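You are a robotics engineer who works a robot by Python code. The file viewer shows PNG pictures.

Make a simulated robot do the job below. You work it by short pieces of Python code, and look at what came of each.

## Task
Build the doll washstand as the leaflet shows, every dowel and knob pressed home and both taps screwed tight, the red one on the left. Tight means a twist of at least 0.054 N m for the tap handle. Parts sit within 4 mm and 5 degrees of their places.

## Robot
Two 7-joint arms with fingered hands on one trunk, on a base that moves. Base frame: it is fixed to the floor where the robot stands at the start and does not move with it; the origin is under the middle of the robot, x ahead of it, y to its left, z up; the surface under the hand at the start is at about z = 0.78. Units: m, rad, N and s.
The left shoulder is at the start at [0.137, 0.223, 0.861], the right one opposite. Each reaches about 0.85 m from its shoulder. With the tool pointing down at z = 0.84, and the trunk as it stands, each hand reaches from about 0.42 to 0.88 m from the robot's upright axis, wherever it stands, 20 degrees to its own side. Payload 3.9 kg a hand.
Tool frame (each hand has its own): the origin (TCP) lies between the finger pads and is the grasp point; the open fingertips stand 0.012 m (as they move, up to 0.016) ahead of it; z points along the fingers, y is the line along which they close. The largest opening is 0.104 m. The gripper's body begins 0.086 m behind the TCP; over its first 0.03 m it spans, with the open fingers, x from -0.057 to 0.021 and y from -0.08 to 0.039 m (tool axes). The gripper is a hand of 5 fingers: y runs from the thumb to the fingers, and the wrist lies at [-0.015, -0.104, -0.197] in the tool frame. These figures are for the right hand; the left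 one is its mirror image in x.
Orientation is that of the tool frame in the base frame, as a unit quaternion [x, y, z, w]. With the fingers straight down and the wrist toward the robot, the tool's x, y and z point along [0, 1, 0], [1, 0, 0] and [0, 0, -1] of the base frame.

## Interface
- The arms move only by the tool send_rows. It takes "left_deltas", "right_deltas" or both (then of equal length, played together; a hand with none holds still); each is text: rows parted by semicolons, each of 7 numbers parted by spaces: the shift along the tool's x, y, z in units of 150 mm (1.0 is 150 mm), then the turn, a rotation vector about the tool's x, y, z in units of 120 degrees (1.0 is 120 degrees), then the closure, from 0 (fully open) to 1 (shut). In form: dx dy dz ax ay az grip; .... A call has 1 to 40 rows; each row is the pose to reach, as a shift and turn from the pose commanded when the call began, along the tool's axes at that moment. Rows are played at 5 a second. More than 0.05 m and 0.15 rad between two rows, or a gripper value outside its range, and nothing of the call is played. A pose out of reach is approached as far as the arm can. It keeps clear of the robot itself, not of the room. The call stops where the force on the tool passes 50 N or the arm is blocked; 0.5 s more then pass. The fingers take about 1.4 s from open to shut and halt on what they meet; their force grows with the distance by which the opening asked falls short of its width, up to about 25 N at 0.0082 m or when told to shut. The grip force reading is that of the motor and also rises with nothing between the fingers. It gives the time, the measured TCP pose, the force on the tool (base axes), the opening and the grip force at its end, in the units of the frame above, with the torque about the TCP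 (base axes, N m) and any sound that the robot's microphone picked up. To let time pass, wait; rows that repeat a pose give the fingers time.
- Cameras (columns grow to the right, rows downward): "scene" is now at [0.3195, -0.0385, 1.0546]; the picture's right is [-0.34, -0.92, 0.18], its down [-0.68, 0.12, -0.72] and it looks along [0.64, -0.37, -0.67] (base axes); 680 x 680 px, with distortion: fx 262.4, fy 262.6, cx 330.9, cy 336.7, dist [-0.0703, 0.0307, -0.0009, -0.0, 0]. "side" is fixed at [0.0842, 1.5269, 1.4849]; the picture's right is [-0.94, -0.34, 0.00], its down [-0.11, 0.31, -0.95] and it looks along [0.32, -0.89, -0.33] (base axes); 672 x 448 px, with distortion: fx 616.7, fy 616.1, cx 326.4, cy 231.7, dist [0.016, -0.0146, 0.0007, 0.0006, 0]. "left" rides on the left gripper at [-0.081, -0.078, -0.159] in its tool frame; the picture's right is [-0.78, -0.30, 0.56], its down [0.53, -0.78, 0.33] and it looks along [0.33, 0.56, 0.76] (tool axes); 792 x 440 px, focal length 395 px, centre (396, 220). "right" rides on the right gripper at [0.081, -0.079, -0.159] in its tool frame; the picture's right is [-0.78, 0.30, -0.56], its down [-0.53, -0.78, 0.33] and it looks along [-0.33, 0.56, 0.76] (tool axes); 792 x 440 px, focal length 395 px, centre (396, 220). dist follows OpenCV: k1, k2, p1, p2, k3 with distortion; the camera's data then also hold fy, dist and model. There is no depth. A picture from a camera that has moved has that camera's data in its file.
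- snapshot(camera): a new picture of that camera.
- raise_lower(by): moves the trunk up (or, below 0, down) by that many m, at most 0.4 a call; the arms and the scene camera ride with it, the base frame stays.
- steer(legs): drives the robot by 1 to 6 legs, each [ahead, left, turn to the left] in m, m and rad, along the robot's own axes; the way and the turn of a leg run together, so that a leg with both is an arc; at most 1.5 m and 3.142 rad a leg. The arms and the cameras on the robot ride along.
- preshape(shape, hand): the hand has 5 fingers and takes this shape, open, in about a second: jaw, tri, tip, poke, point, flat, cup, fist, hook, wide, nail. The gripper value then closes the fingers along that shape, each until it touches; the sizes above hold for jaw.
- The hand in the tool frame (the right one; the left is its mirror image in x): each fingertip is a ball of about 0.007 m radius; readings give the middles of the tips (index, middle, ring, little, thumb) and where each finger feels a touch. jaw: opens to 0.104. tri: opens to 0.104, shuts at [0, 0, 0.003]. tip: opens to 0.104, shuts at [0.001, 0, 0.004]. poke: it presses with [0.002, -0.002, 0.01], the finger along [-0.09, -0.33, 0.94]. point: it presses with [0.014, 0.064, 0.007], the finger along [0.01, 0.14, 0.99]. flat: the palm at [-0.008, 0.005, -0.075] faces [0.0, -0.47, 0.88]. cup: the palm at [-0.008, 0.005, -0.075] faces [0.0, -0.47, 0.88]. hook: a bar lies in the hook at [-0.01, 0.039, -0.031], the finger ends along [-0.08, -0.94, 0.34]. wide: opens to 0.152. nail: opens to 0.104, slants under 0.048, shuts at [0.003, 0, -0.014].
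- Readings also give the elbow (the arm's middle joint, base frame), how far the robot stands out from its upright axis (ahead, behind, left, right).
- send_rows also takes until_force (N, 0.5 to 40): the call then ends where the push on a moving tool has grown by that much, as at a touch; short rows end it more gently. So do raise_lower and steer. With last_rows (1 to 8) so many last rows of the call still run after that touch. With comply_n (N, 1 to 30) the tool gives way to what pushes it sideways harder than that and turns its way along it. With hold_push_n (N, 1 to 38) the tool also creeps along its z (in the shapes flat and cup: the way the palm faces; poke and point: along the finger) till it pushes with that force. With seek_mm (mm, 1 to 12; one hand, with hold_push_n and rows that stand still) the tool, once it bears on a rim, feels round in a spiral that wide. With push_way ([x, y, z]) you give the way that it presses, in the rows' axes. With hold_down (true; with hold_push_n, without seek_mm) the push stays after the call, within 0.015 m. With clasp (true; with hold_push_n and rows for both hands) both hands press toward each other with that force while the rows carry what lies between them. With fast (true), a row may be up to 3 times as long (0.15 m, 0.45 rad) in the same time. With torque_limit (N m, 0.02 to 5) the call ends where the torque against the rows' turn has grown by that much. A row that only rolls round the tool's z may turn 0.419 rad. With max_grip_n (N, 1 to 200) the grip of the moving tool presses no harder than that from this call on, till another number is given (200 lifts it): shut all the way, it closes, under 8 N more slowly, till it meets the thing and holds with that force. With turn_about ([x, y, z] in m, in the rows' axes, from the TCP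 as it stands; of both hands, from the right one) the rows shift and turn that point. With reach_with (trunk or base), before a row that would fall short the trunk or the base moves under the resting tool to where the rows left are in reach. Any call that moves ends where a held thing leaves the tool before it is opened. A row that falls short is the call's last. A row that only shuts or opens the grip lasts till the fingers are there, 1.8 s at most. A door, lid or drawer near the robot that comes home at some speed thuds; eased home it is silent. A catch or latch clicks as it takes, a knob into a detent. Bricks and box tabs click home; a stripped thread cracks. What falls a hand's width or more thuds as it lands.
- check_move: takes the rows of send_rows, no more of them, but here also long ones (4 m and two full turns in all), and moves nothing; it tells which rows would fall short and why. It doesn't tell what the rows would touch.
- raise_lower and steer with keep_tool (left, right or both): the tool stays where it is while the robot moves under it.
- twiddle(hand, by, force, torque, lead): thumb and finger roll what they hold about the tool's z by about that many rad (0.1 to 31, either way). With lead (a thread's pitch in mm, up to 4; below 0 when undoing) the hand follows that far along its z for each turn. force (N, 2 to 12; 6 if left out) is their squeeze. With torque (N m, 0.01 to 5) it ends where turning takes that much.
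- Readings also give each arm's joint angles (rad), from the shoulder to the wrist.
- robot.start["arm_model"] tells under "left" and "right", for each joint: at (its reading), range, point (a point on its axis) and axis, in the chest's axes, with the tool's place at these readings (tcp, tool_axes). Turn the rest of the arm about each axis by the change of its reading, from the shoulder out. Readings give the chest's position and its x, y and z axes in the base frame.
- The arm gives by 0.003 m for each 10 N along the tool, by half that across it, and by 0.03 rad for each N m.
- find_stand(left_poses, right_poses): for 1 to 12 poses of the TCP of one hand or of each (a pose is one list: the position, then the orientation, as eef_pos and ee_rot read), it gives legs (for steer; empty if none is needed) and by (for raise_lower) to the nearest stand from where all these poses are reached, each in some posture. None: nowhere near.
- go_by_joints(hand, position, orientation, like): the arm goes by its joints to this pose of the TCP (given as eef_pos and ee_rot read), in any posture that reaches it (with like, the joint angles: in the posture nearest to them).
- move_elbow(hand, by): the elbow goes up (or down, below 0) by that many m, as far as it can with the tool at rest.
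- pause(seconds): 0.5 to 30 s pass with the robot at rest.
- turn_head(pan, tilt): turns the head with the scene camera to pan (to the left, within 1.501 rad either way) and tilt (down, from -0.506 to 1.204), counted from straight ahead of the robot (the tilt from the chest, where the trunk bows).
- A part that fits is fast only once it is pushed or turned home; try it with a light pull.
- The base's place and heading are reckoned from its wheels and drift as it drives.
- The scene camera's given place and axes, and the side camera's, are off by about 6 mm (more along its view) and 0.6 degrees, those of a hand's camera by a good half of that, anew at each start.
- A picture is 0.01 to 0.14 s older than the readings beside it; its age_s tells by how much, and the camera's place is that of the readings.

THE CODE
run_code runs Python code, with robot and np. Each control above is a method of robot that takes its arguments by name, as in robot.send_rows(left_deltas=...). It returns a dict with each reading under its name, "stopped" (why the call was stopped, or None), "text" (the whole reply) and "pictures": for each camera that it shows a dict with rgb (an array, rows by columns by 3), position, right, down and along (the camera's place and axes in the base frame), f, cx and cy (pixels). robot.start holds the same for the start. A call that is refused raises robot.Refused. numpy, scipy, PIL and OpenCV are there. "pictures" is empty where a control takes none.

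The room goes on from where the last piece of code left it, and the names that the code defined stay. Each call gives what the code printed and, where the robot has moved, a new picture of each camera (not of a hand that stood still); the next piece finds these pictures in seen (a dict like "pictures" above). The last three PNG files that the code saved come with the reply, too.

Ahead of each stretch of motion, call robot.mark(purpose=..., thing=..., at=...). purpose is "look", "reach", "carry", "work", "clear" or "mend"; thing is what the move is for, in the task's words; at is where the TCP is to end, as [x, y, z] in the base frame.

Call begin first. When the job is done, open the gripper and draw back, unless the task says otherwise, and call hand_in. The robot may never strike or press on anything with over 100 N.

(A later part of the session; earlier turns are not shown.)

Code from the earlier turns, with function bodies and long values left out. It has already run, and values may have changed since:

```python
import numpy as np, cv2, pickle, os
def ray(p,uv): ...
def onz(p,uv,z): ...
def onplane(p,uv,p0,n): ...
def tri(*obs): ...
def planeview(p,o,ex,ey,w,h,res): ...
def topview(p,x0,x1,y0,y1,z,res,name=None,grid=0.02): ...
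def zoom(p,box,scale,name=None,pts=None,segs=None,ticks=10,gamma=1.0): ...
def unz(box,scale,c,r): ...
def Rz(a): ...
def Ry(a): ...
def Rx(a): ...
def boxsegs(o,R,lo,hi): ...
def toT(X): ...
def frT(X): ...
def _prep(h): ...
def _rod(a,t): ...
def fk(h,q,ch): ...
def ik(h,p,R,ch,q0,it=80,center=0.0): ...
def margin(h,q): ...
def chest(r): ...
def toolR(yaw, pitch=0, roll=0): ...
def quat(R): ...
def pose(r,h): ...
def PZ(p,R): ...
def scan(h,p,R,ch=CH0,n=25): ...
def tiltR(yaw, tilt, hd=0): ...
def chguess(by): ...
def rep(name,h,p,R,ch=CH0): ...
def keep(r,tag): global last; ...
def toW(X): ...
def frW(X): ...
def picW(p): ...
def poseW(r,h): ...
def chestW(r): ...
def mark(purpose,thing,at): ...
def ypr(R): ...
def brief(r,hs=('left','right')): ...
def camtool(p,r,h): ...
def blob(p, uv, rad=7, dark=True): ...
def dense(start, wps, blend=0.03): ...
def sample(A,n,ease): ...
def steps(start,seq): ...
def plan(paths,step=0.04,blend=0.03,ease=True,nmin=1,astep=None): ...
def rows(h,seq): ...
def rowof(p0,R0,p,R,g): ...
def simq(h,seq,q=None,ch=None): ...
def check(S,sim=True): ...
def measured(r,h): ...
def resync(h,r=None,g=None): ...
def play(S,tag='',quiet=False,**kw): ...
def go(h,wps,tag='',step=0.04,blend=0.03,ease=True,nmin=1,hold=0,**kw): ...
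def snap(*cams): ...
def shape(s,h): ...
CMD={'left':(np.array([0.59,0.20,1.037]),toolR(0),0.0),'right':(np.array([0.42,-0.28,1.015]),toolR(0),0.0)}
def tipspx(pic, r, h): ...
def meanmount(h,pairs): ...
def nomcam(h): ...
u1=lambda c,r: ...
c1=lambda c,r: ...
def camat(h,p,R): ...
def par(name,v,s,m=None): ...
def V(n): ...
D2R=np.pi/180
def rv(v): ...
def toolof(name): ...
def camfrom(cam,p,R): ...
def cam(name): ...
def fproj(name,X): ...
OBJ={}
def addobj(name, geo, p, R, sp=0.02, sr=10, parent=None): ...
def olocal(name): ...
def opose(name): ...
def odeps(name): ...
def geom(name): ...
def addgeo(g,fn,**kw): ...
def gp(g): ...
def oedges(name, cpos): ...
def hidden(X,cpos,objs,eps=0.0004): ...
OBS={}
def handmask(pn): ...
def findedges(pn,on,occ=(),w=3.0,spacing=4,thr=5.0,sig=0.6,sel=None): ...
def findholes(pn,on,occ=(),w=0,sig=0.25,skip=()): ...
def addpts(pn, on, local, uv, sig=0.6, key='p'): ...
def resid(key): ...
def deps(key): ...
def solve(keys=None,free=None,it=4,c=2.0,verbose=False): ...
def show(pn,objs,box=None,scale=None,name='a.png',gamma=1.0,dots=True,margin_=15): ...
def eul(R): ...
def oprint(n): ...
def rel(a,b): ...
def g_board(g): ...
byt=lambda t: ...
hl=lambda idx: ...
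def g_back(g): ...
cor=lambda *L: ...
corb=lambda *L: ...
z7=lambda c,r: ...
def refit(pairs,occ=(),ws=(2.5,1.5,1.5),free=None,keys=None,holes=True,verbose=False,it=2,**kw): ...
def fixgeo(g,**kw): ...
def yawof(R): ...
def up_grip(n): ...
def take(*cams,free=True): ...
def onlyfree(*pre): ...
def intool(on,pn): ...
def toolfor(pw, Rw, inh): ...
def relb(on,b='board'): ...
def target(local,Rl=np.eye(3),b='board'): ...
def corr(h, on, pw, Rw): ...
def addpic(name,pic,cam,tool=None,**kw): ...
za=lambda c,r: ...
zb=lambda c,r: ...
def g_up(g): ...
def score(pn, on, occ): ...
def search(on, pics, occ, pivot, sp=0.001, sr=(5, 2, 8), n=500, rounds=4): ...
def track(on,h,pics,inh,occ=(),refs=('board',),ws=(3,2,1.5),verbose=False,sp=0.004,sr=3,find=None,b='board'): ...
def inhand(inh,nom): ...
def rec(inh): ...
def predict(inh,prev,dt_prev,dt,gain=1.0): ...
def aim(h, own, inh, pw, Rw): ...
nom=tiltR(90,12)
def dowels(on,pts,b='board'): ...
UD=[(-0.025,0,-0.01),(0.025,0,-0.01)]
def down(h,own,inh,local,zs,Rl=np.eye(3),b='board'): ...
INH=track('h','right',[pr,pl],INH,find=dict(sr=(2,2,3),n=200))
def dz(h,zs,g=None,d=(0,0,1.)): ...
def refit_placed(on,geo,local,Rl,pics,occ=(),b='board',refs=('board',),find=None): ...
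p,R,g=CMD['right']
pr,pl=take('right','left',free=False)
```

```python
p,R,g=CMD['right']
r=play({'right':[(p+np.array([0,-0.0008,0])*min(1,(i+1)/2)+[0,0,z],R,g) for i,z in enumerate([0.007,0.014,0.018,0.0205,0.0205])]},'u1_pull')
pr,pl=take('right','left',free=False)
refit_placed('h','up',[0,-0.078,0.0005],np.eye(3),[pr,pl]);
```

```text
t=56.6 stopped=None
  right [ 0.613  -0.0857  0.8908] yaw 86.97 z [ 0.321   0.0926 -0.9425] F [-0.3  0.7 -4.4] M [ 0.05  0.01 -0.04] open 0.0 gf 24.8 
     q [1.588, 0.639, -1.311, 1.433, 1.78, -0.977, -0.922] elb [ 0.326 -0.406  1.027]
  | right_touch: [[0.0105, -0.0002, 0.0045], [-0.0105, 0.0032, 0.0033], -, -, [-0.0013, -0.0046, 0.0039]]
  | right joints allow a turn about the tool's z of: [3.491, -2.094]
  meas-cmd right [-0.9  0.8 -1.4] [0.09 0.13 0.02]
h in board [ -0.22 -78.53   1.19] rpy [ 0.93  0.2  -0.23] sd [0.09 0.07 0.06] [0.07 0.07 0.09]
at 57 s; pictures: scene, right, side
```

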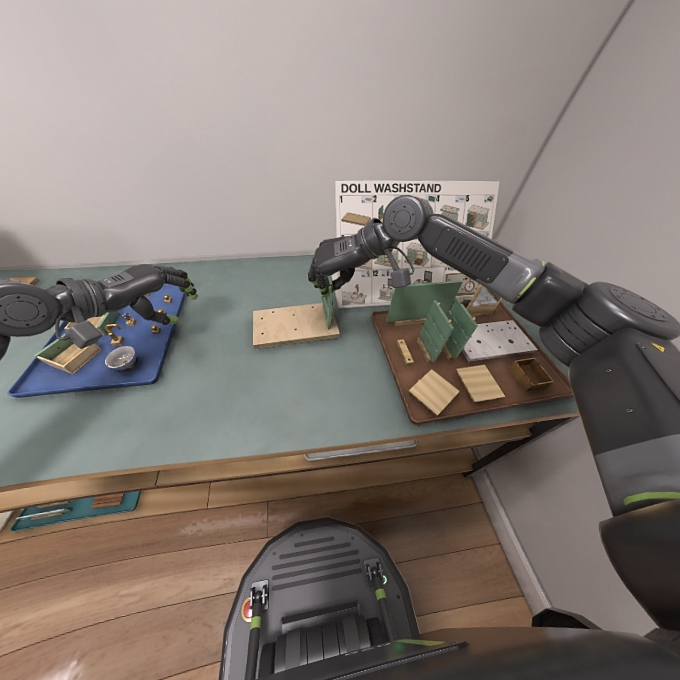

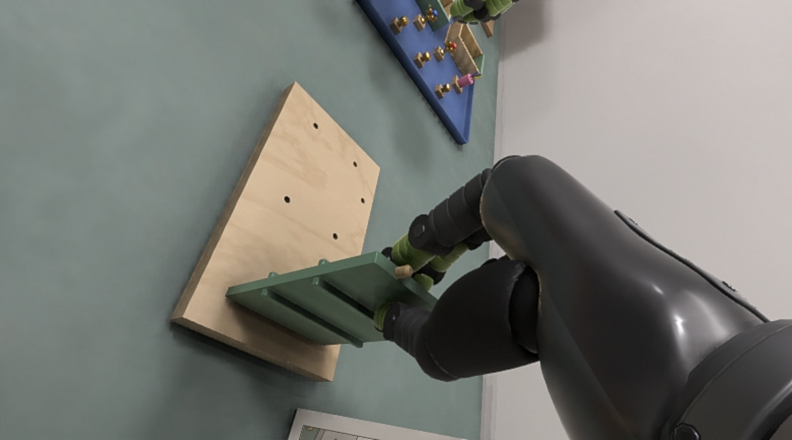

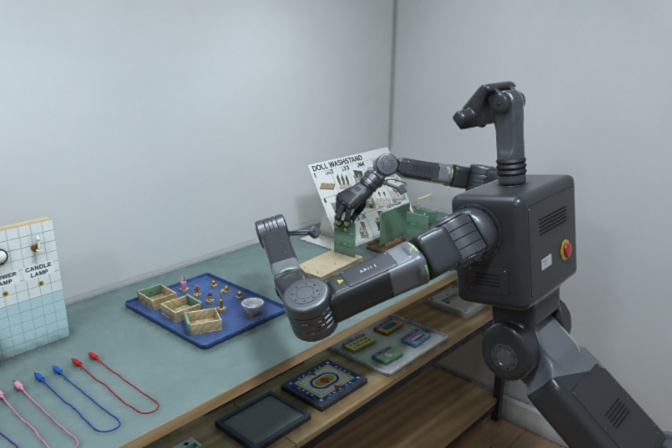

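```python
print(V('pic:'+pl)[:3]*1000,V('pic:'+pl)[3:]/D2R)
show(pl,['h','board'],box=(570,20,740,120),name='a.png')
p,R,g=CMD['right']
r=play({'right':[(p+[0,0.0012,-0.0045],R,g)]},'u1_unload')
pr,pl=take('right','left',free=False)
refit_placed('h','up',[0,-0.078,0.0005],np.eye(3),[pr,pl]); print(V('pic:'+pl)[:3]*1000,V('pic:'+pl)[3:]/D2R)
show(pl,['h','board'],box=(570,20,740,120),name='b.png')
```

```text
[ 0.0256 -1.3024  0.3554] [0.5013 0.0666 0.1354]
a.png box (570, 20, 740, 120) scale 7.647
t=57.2 stopped=None
  right [ 0.613  -0.0858  0.8877] yaw 86.90 z [ 0.3244  0.0947 -0.9412] F [ 0.4  0.5 -3.3] M [-0.02 -0.01  0.  ] open 0.0 gf 24.8 
     q [1.581, 0.637, -1.311, 1.435, 1.773, -0.967, -0.922] elb [ 0.326 -0.401  1.025]
  | right_touch: [[0.0108, -0.0003, 0.0037], [-0.0105, 0.003, 0.0028], -, -, [-0.0013, -0.0047, 0.0023]]
  | right joints allow a turn about the tool's z of: [3.491, -2.269]
  meas-cmd right [-0.9 -0.5  0. ] [ 0.26 -0.07 -0.07]
h in board [  0.17 -78.05   0.49] rpy [-0.37  0.   -0.02] sd [0.08 0.06 0.06] [0.07 0.07 0.08]
[-0.4872  0.2266 -0.4539] [-0.0103  0.0337  0.165 ]
b.png box (570, 20, 740, 120) scale 7.647
at 57 s; pictures: scene, side, a.png, b.png
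```

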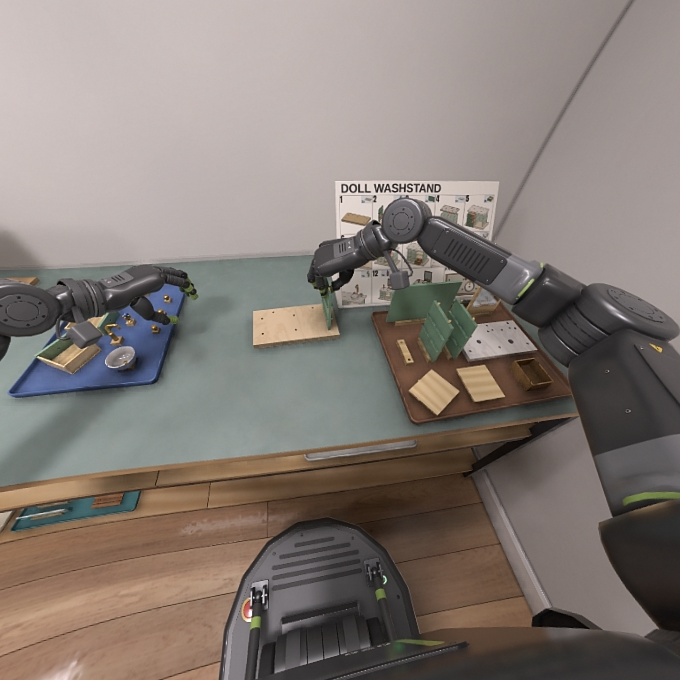

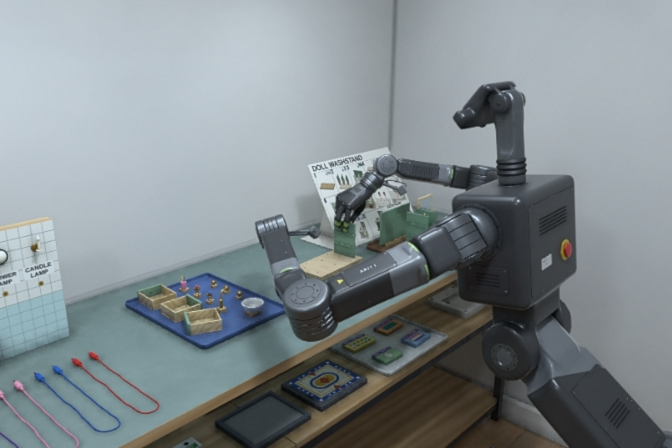

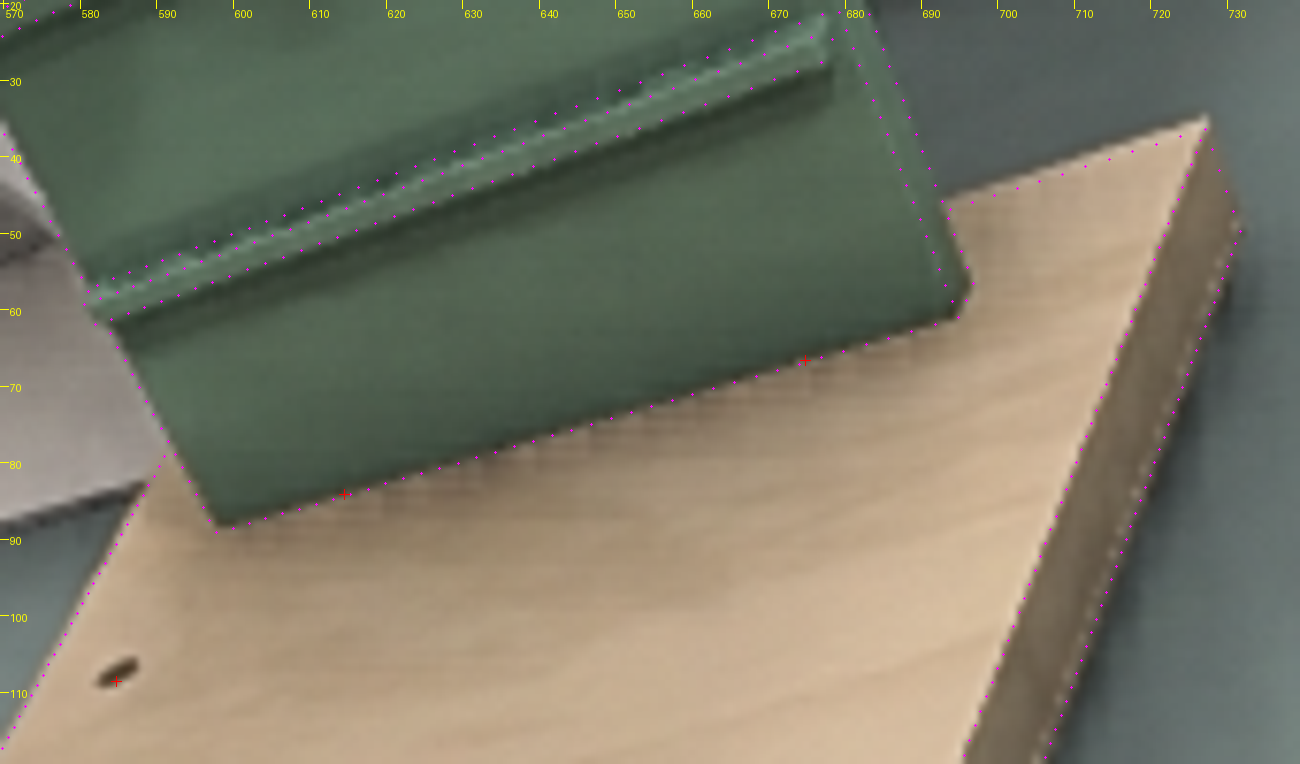

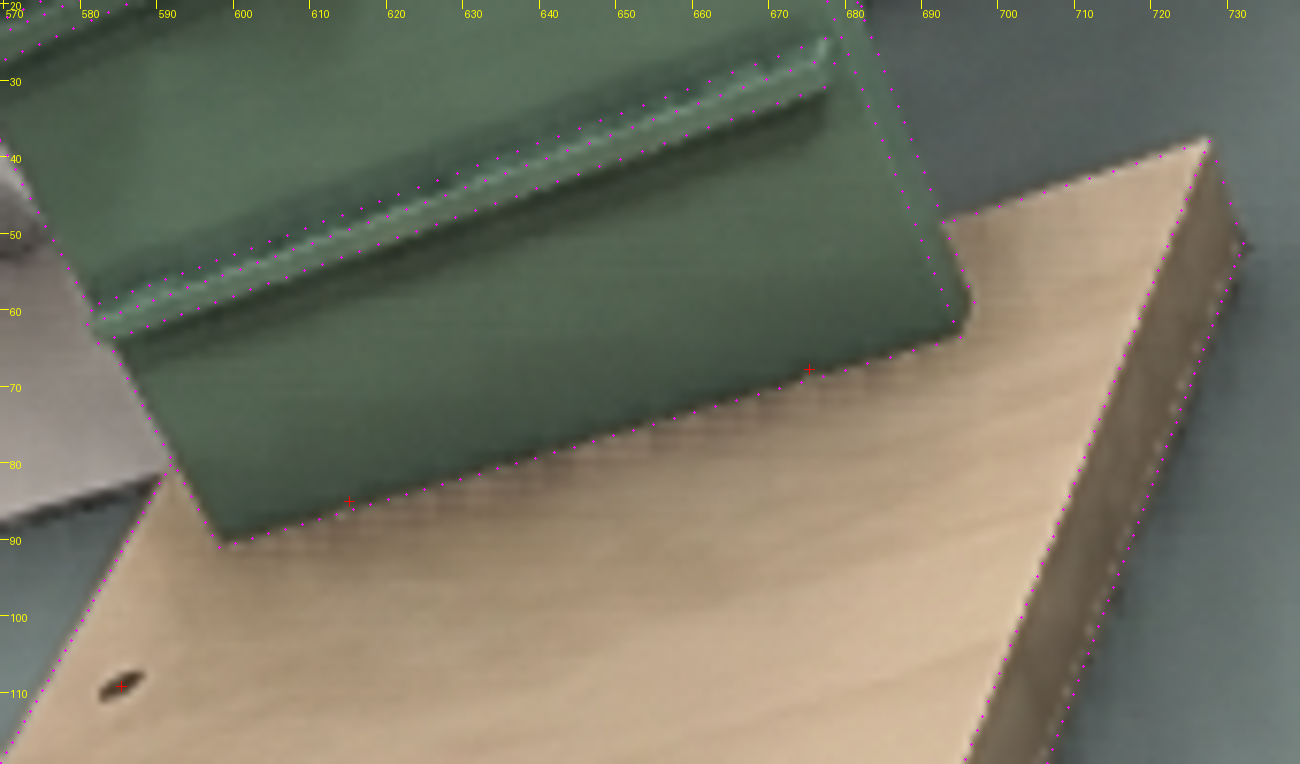

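```python
p,R,g=CMD['right']
gp2,gR2=up_grip('u2'); gp2=gp2+[0,0.002,0]
mark('clear','first upright',p+[0,0,0.045])
r=play({'right':[(p+[0,0,-0.001],R,0.72)]},'u1_open',quiet=True)
mark('reach','second upright',gp2)
S=plan({'right':[(p+[-0.002,0,0.05],R,0.70),(gp2+[0.01,0.02,0.058],gR2,0.70),(gp2+[0,0,0.04],gR2,0.70),(gp2,gR2,0.70)]},step=0.03,blend=0.012)
r=play(S,'u2_down')
pr,pl=take('right','left')
for o_ in ('u1g',): OBJ.pop(o_,None)
for k in [k for k in OBS if k[1] in ('u1g','h')]: del OBS[k]
refit([(pr,'u2'),(pr,'u3'),(pr,'bk')],occ=['u2','u3','bk'],ws=(4,2,1.5),free=['pic:'+pr],verbose=True)
p_,R_=intool('u2',pr); print(p_+R_@[0,0,0.09],inhand((p_,R_),nom),V('pic:'+pr)[:3]*1000)
```

```text
t=62.5 stopped=None
  right [ 0.4906 -0.3013  0.8889] yaw 91.09 z [ 0.2037  0.0059 -0.979 ] F [-0.4  0.1 -0.4] M [-0.01  0.02 -0.01] open 0.0322 gf 0.0 
     q [1.525, 1.197, -1.241, 1.677, 2.03, -1.281, -1.232] elb [ 0.189 -0.523  1.042]
  | right joints allow a turn about the tool's z of: [3.491, -2.269]
  meas-cmd right [-1.3  0.5  1.2] [0.11 0.24 0.02]
('R38', 'u2', 'e') 129 med 0.41 px, >1px: 10
('R38', 'u3', 'e') 127 med 0.35 px, >1px: 14
('R38', 'bk', 'e') 39 med 0.09 px, >1px: 0
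[-0.0025 -0.0018  0.0048] [-0.15 -0.12  0.08] [-1.4418 -0.9573  0.0237]
at 63 s; pictures: scene, right, side
```

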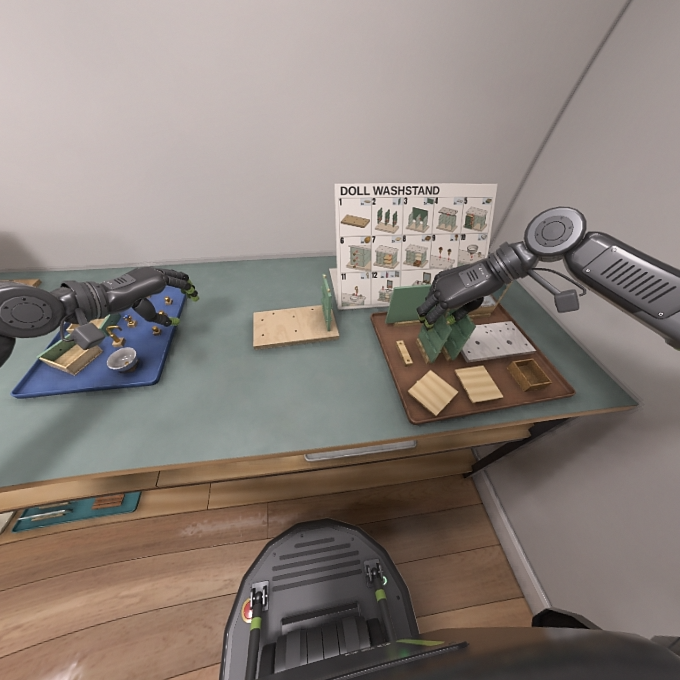

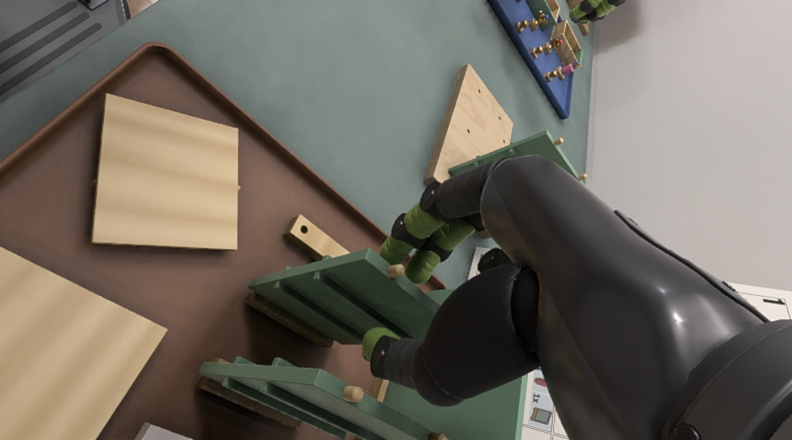

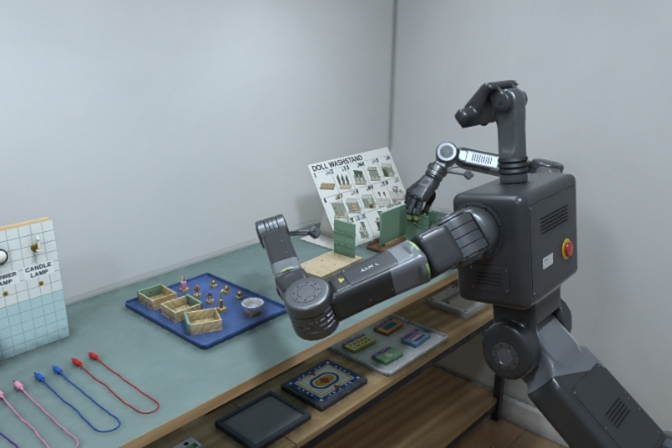

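```python
INH=(p_,R_); PL37=pl
r=go('right',[(None,None,1.0)],'u2_grip',step=1,max_grip_n=5)
print(r['right_fingertips'])
if r['right_grasp_force']>3.5:
    tp,tR=toolfor(*target([0,0,0.018]),INH)
    mark('carry','second upright',tp)
    S=plan({'right':[(gp2+[0,0,0.022],None,None),(gp2+[0.004,0.02,0.03],None,None),(np.array([0.507,-0.05,0.917]),tR,None),(np.array([0.545,-0.012,0.913]),tR,None),(tp,tR,None)]},step=0.03,blend=0.012)
    r=play(S,'u2_carry')
    pr,pl=take('right','left')
    addobj('U1','up',[0,-0.078,0.0003],np.eye(3),0.001,1,parent='board')
    INH=track('h','right',[pr,pl],INH,occ=['U1'],find=dict(sr=(5,4,8),n=500)); print(inhand(INH,nom)); print(dowels('h',UD))
    show(pr,['h','U1','board'],name='a.png'); show(pl,['h','U1','board'],name='b.png')
```

```text
t=64.2 stopped=None
  right [ 0.4906 -0.3014  0.8886] yaw 91.09 z [ 0.2037  0.0059 -0.979 ] F [ 1.3  0.3 -0.2] M [0.01 0.   0.02] open 0.0054 gf 4.8 
     q [1.525, 1.197, -1.241, 1.677, 2.03, -1.281, -1.232] elb [ 0.189 -0.523  1.042]
  | left_mean force: [-0.02, -0.17, 0.28]
  | right_mean force: [-0.12, 0.21, 0.01]
  | right_touch: [[0.0091, 0.0001, 0.0025], [-0.0087, 0.0003, 0.0042], -, -, [-0.0002, -0.0054, 0.0019]]
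  | right joints allow a turn about the tool's z of: [3.491, -2.269]
  meas-cmd right [-1.3  0.4  0.9] [0.11 0.24 0.02]
[[0.0083, 0.0055, 0.0028], [-0.0089, 0.0049, 0.0043], [-0.0248, -0.0072, -0.0582], [-0.0361, -0.0081, -0.0645], [0.0002, -0.0111, 0.002]]
t=68.7 stopped=None
  right [ 0.6079 -0.0086  0.9056] yaw 92.27 z [ 0.2051  0.0103 -0.9787] F [0.1 0.3 0.5] M [0. 0. 0.] open 0.0 gf 5.0 
     q [1.688, 0.358, -1.346, 1.203, 1.799, -1.166, -0.888] elb [ 0.37  -0.323  1.048]
  | right_touch: [[0.0095, 0.0011, 0.0036], [-0.0085, -0.0017, 0.0041], -, -, [-0.0005, -0.0064, 0.0032]]
  | right joints allow a turn about the tool's z of: [3.665, -0.873]
  meas-cmd right [-0.3 -0.4  0.3] [-0.02  0.04 -0.07]
R40 160 med 0.20 >1: 2; L41 227 med 0.30 >1: 3; 
h in board [ 1.56 -5.83 17.25] rpy [-2.66 -2.08 -6.2 ] sd [0.1  0.11 0.14] [0.09 0.08 0.08]
[-2.88 -2.3  -6.16]
[[-22.96  -3.63   6.36]
 [ 26.71  -9.03   8.18]]
a.png box (87, 146, 487, 440) scale 3.250
b.png box (482, 0, 747, 257) scale 3.891
at 69 s; pictures: scene, right, side, a.png, b.png
```

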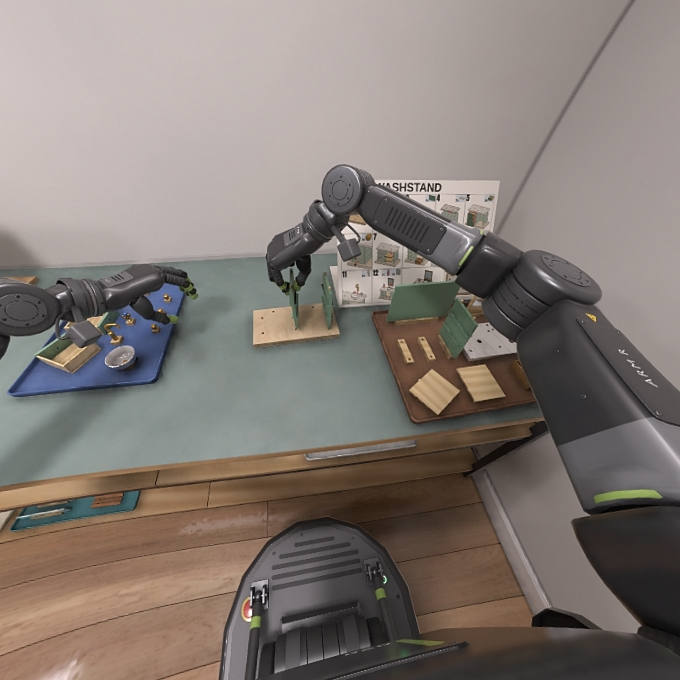

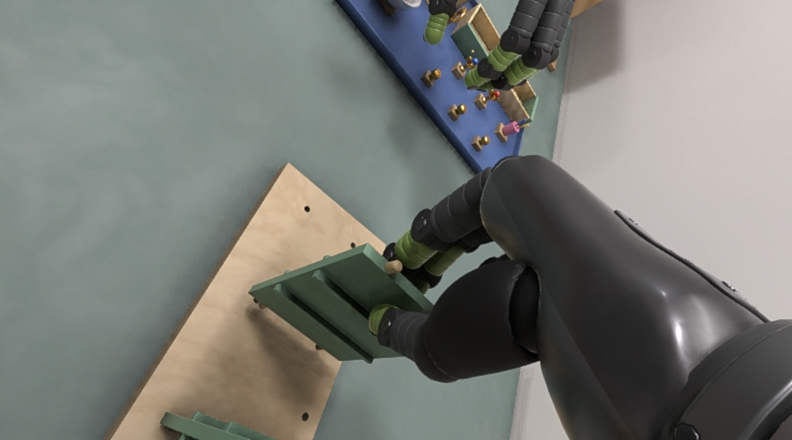

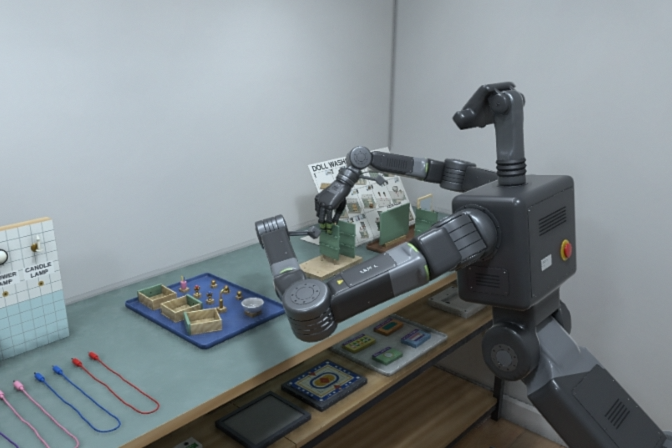

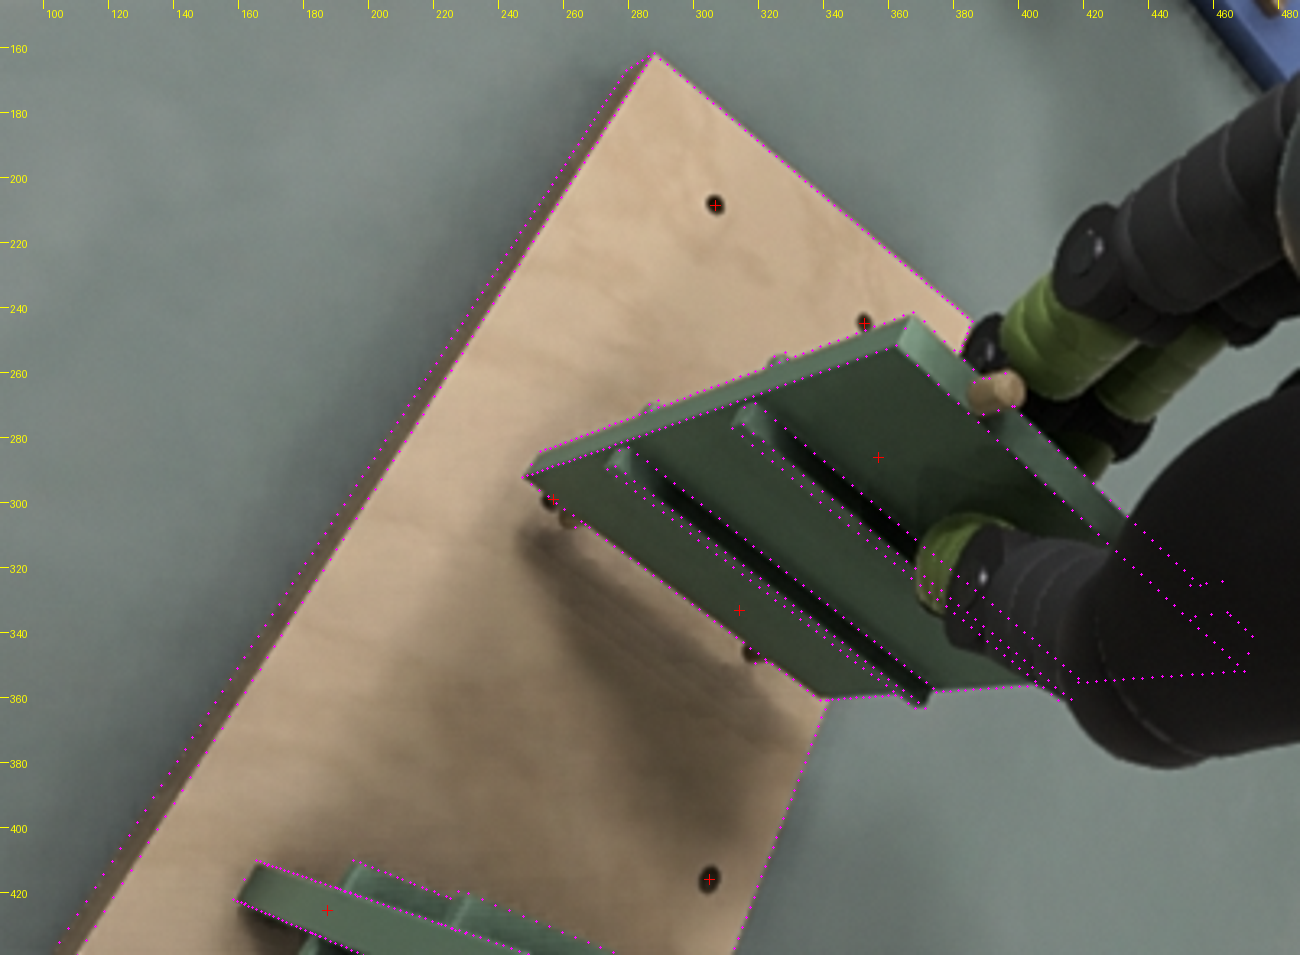

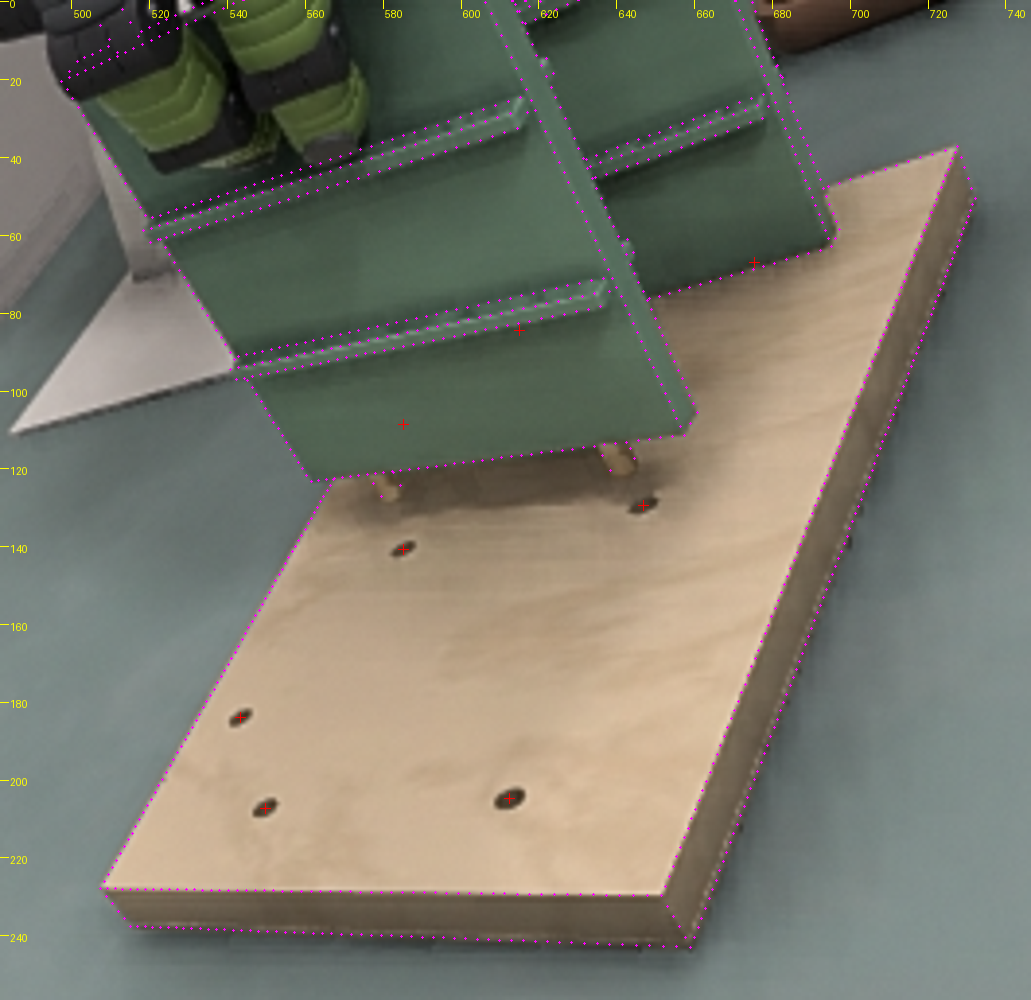

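```python
def hover_fix(on,h,other,local,z,tips,occ,Rl=np.eye(3),b='board',refs=('board',),find=dict(sr=(2,2,3),n=200),tag='align'):
    global INH,pr,pl,own
    tp,tR=aim(h,own,INH,*target([local[0],local[1],z],Rl,b))
    r=go(h,[(tp,tR,None)],tag,step=0.02,ease=False,quiet=True)
    pics=take(h,*other); pics=[pics] if isinstance(pics,str) else pics; own=pics[0]; pr=pics[0]; pl=pics[-1]
    INH=track(on,h,pics,INH,occ=occ,find=find,refs=refs,b=b)
    D=dowels(on,tips,b); want=(np.array(tips)@Rl.T+[local[0],local[1],z])*1000; err=D-want
    print('t',r['clock'],r['stopped'],'F',r[h+'_contact_force'],'tip errors',np.round(err,2).tolist()); return np.abs(err[:,:2]).max()
own=pr
mark('carry','second upright',CMD['right'][0]-[0,0,0.006])
e=hover_fix('h','right',['left'],[0,0],0.012,UD,['U1'])
if e<1.3:
    mark('work','second upright',CMD['right'][0]-[0,0,0.012])
    r=play(down('right',own,INH,[0,0],[0.0112,0.009,0.007,0.005]),'u2_in',until_force=3)
    pr,pl=take('right','left'); own=pr; INH=track('h','right',[pr,pl],INH,occ=['U1'],find=dict(sr=(2,2,3),n=200)); print(dowels('h',UD))
show(pl,['h','U1','board'],box=(540,80,690,160),name='b.png')
```

```text
R42 151 med 0.26 >1: 6; L43 227 med 0.32 >1: 7; 
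h in board [ 0.19 -1.42 11.96] rpy [-0.28 -0.11 -0.28] sd [0.1  0.15 0.15] [0.1  0.08 0.09]
t 69.4 None F [-0.4, -0.3, -0.5] tip errors [[0.21, -1.34, -0.08], [0.21, -1.59, 0.01]]
b.png box (540, 80, 690, 160) scale 8.667
at 69 s; pictures: scene, right, side, b.png
```

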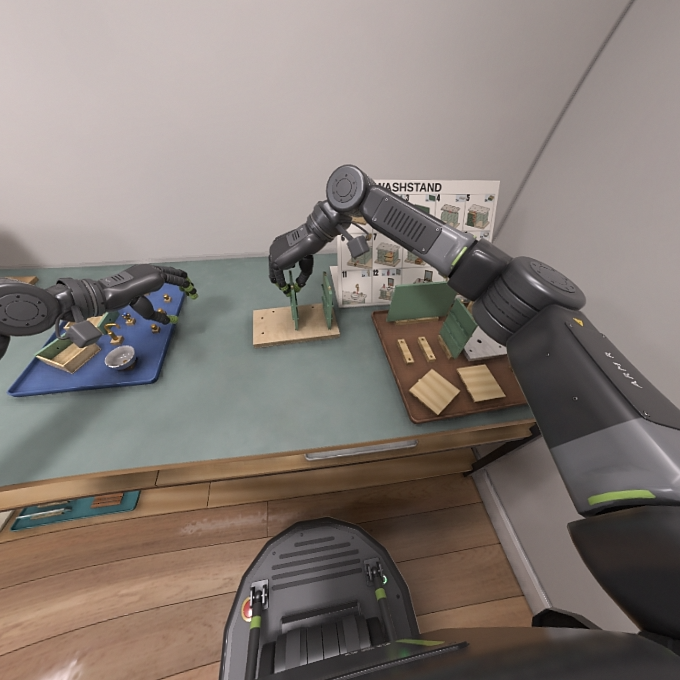

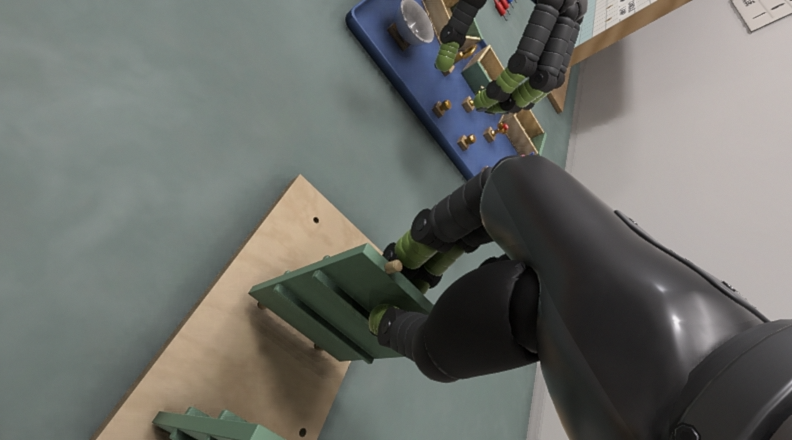

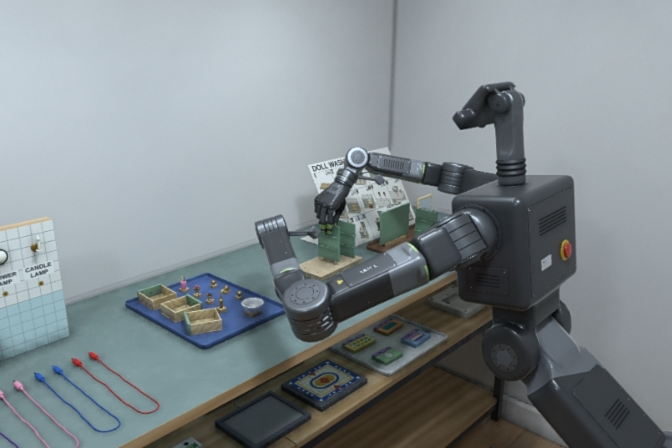

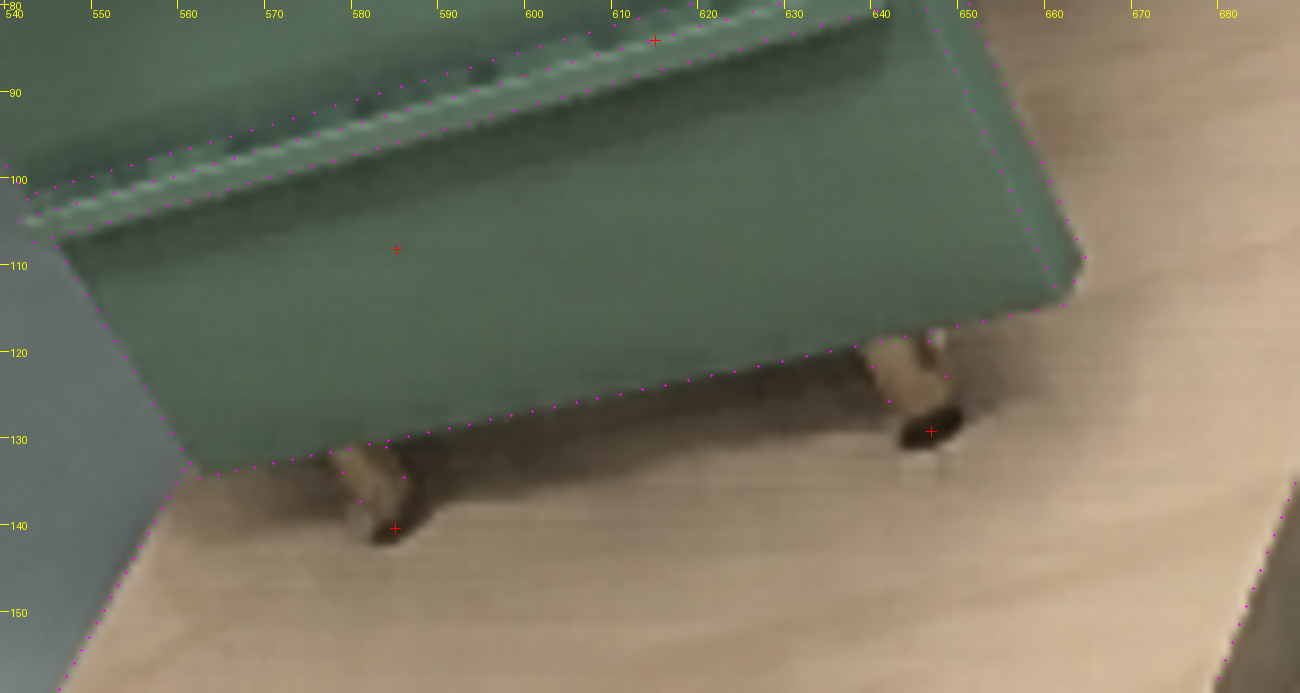

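```python
print(inhand(INH,nom))
mark('work','second upright',CMD['right'][0]-[0,0,0.012])
r=play(down('right',own,INH,[0,0],[0.0115,0.0105,0.0085,0.0065,0.005]),'u2_in',until_force=3)
pr,pl=take('right','left'); own=pr; INH=track('h','right',[pr,pl],INH,occ=['U1'],find=dict(sr=(2,2,3),n=200)); D=dowels('h',UD); print(D)
def press_home(h,gap,tag,f=21,extra=0.018,grip=25):
    n=int(np.ceil((gap+extra)/0.003)); zs=[-0.0003]+list(-np.linspace(0,gap+extra,n+1)[1:])
    return play(dz(h,zs),tag,until_force=f,max_grip_n=grip)
if D[:,2].max()<-2:
    r=press_home('right',0.0065,'u2_press')
    pr,pl=take('right','left',free=False)
    refit_placed('h','up',[0,0,0.0005],np.eye(3),[pr,pl],occ=['U1']);
show(pl,['h','U1','board'],box=(540,80,690,160),name='b.png')
```

```text
[-3.08 -2.45 -6.13]
t=71.2 stopped=stopped in row 5 (right hand): the force on the tool changed by as much as was asked; the commanded pose now lies on the row's line, as far along as the tool got
  right [ 0.608  -0.0064  0.8964] yaw 98.61 z [ 0.1636  0.0825 -0.9831] F [ 0.8 -0.1  0.7] M [ 0.01 -0.03 -0.01] open 0.0006 gf 5.1 
     q [1.641, 0.325, -1.286, 1.093, 1.885, -1.236, -1.079] elb [ 0.366 -0.31   1.035]
  | right_touch: [[0.0097, 0.0005, 0.0046], [-0.0076, -0.0005, 0.004], -, -, [-0.0003, -0.0064, 0.0022]]
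  | right joints allow a turn about the tool's z of: [3.665, -0.698]
  | stopped in row 5 (right hand): the force on the tool changed by as much as was asked; the commanded pose now lies on the row's line, as far along as the tool got
  meas-cmd right [0. 0. 0.] [0. 0. 0.]
R44 143 med 0.24 >1: 5; L45 236 med 0.34 >1: 6; 
h in board [ 0.06 -0.1   7.7 ] rpy [-0.24 -0.32 -0.08] sd [0.1  0.15 0.15] [0.1  0.08 0.1 ]
[[-24.88  -0.11  -2.45]
 [ 25.11  -0.18  -2.16]]
t=73.8 stopped=stopped in row 10 (right hand): the force on the tool changed by as much as was asked; the commanded pose now lies on the row's line, as far along as the tool got
  right [ 0.609  -0.0064  0.887 ] yaw 98.39 z [ 0.1632  0.0841 -0.983 ] F [2.2 0.7 3.3] M [ 0.   -0.01 -0.05] open 0.0 gf 25.0 
     q [1.62, 0.325, -1.276, 1.093, 1.871, -1.227, -1.08] elb [ 0.368 -0.309  1.029]
  | right_touch: [[0.0112, 0.0009, 0.004], [-0.0079, 0.0004, 0.0042], -, -, [0.0004, -0.0049, 0.0033]]
  | right joints allow a turn about the tool's z of: [3.665, -0.698]
  | heard: snap
  | stopped in row 10 (right hand): the force on the tool changed by as much as was asked; the commanded pose now lies on the row's line, as far along as the tool got
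  meas-cmd right [0. 0. 0.] [0. 0. 0.]
h in board [-0.    0.2   0.52] rpy [-0.97 -0.01 -0.02] sd [0.07 0.08 0.05] [0.06 0.05 0.09]
b.png box (540, 80, 690, 160) scale 8.667
at 74 s; pictures: scene, right, side, b.png
```

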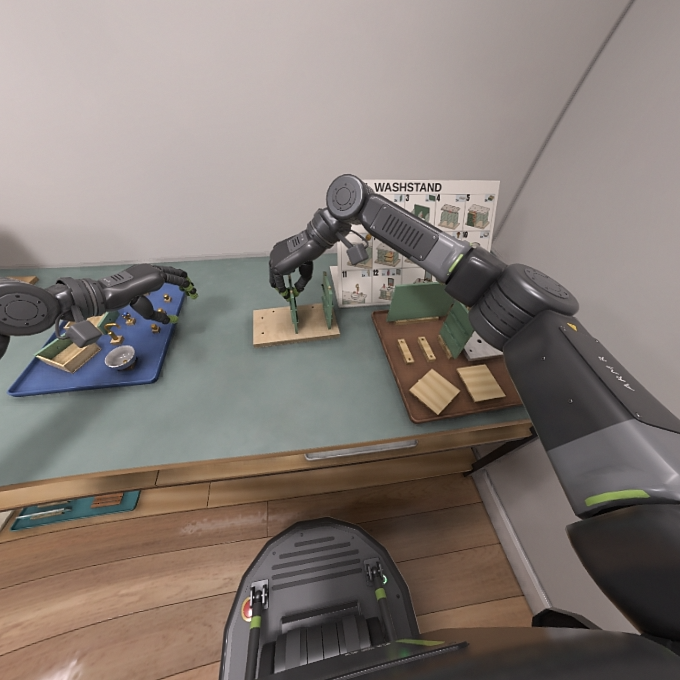

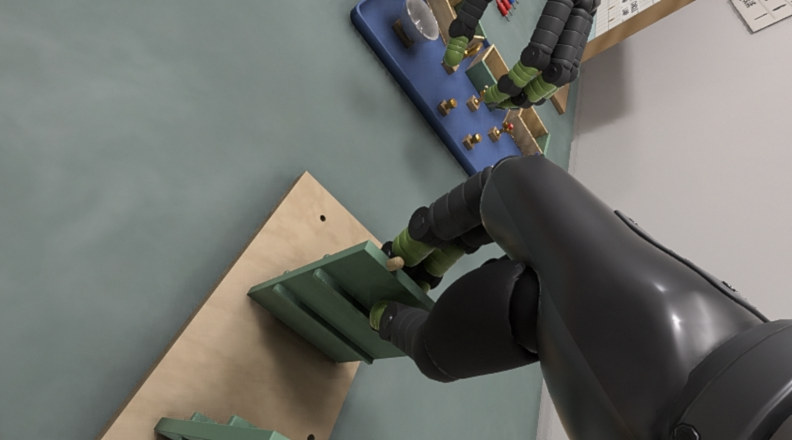

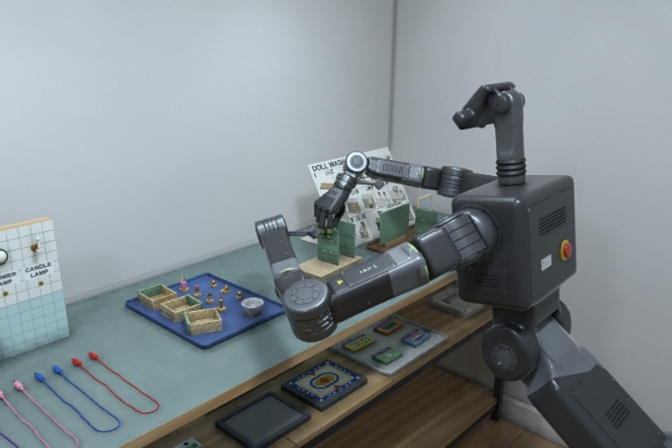

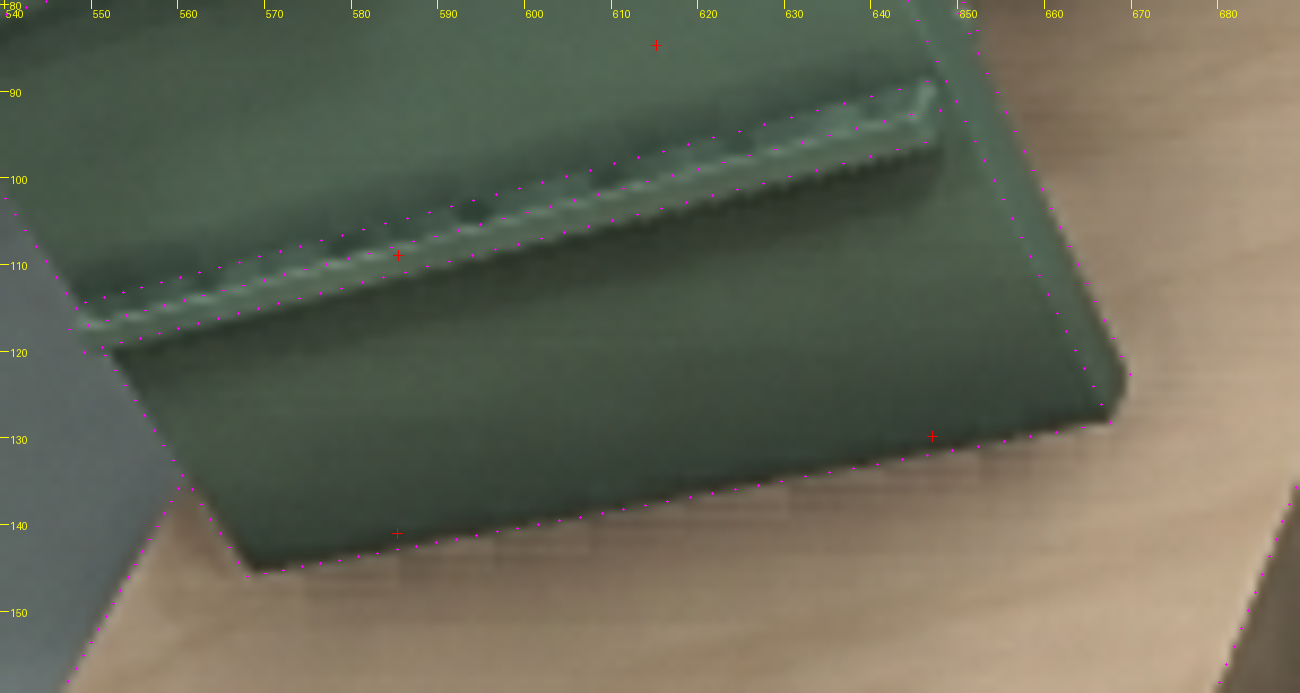

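```python
ks=[]
refit([(PL37,'board')],occ=['U1'],ws=(4,2,1.5),free=['pic:'+PL37])
refit([(PL37,'U1'),('R38','U1')],occ=['U1'],ws=(3,2,1.5),free=['obj:U1']); relb('U1')
def pull(h,tag,d=(0,0,0),up=0.005):
    p,R,g=CMD[h]; return play({h:[(p+np.array(d)+[0,0,up*0.6],R,g),(p+np.array(d)+[0,0,up],R,g)]},tag)
r=pull('right','u2_pull',(0,-0.0015,0),0.0055)
pr,pl=take('right','left',free=False)
refit_placed('h','up',[0,0,0.0005],np.eye(3),[pr,pl],occ=['U1']);
```

```text
U1 in board [  0.36 -78.41   0.14] rpy [-0.2  -0.06 -0.16] sd [0.1  0.2  0.07] [0.15 0.1  0.19]
t=74.6 stopped=None
  right [ 0.6092 -0.008   0.8897] yaw 98.27 z [ 0.1614  0.0834 -0.9834] F [ 1.3  0.7 -6.9] M [ 0.06 -0.03 -0.02] open 0.0 gf 25.6 
     q [1.621, 0.33, -1.274, 1.101, 1.869, -1.234, -1.077] elb [ 0.371 -0.31   1.03 ]
  | right_touch: [[0.0106, 0.0005, 0.0035], [-0.0076, 0.0001, 0.0041], -, -, [0.0009, -0.0046, 0.0027]]
  | right joints allow a turn about the tool's z of: [3.665, -0.698]
  meas-cmd right [ 0.2 -0.  -2.8] [-0.02  0.12 -0.11]
h in board [-0.02 -0.1   0.58] rpy [ 0.09 -0.22 -0.04] sd [0.06 0.08 0.05] [0.06 0.05 0.08]
at 75 s; pictures: scene, side
```

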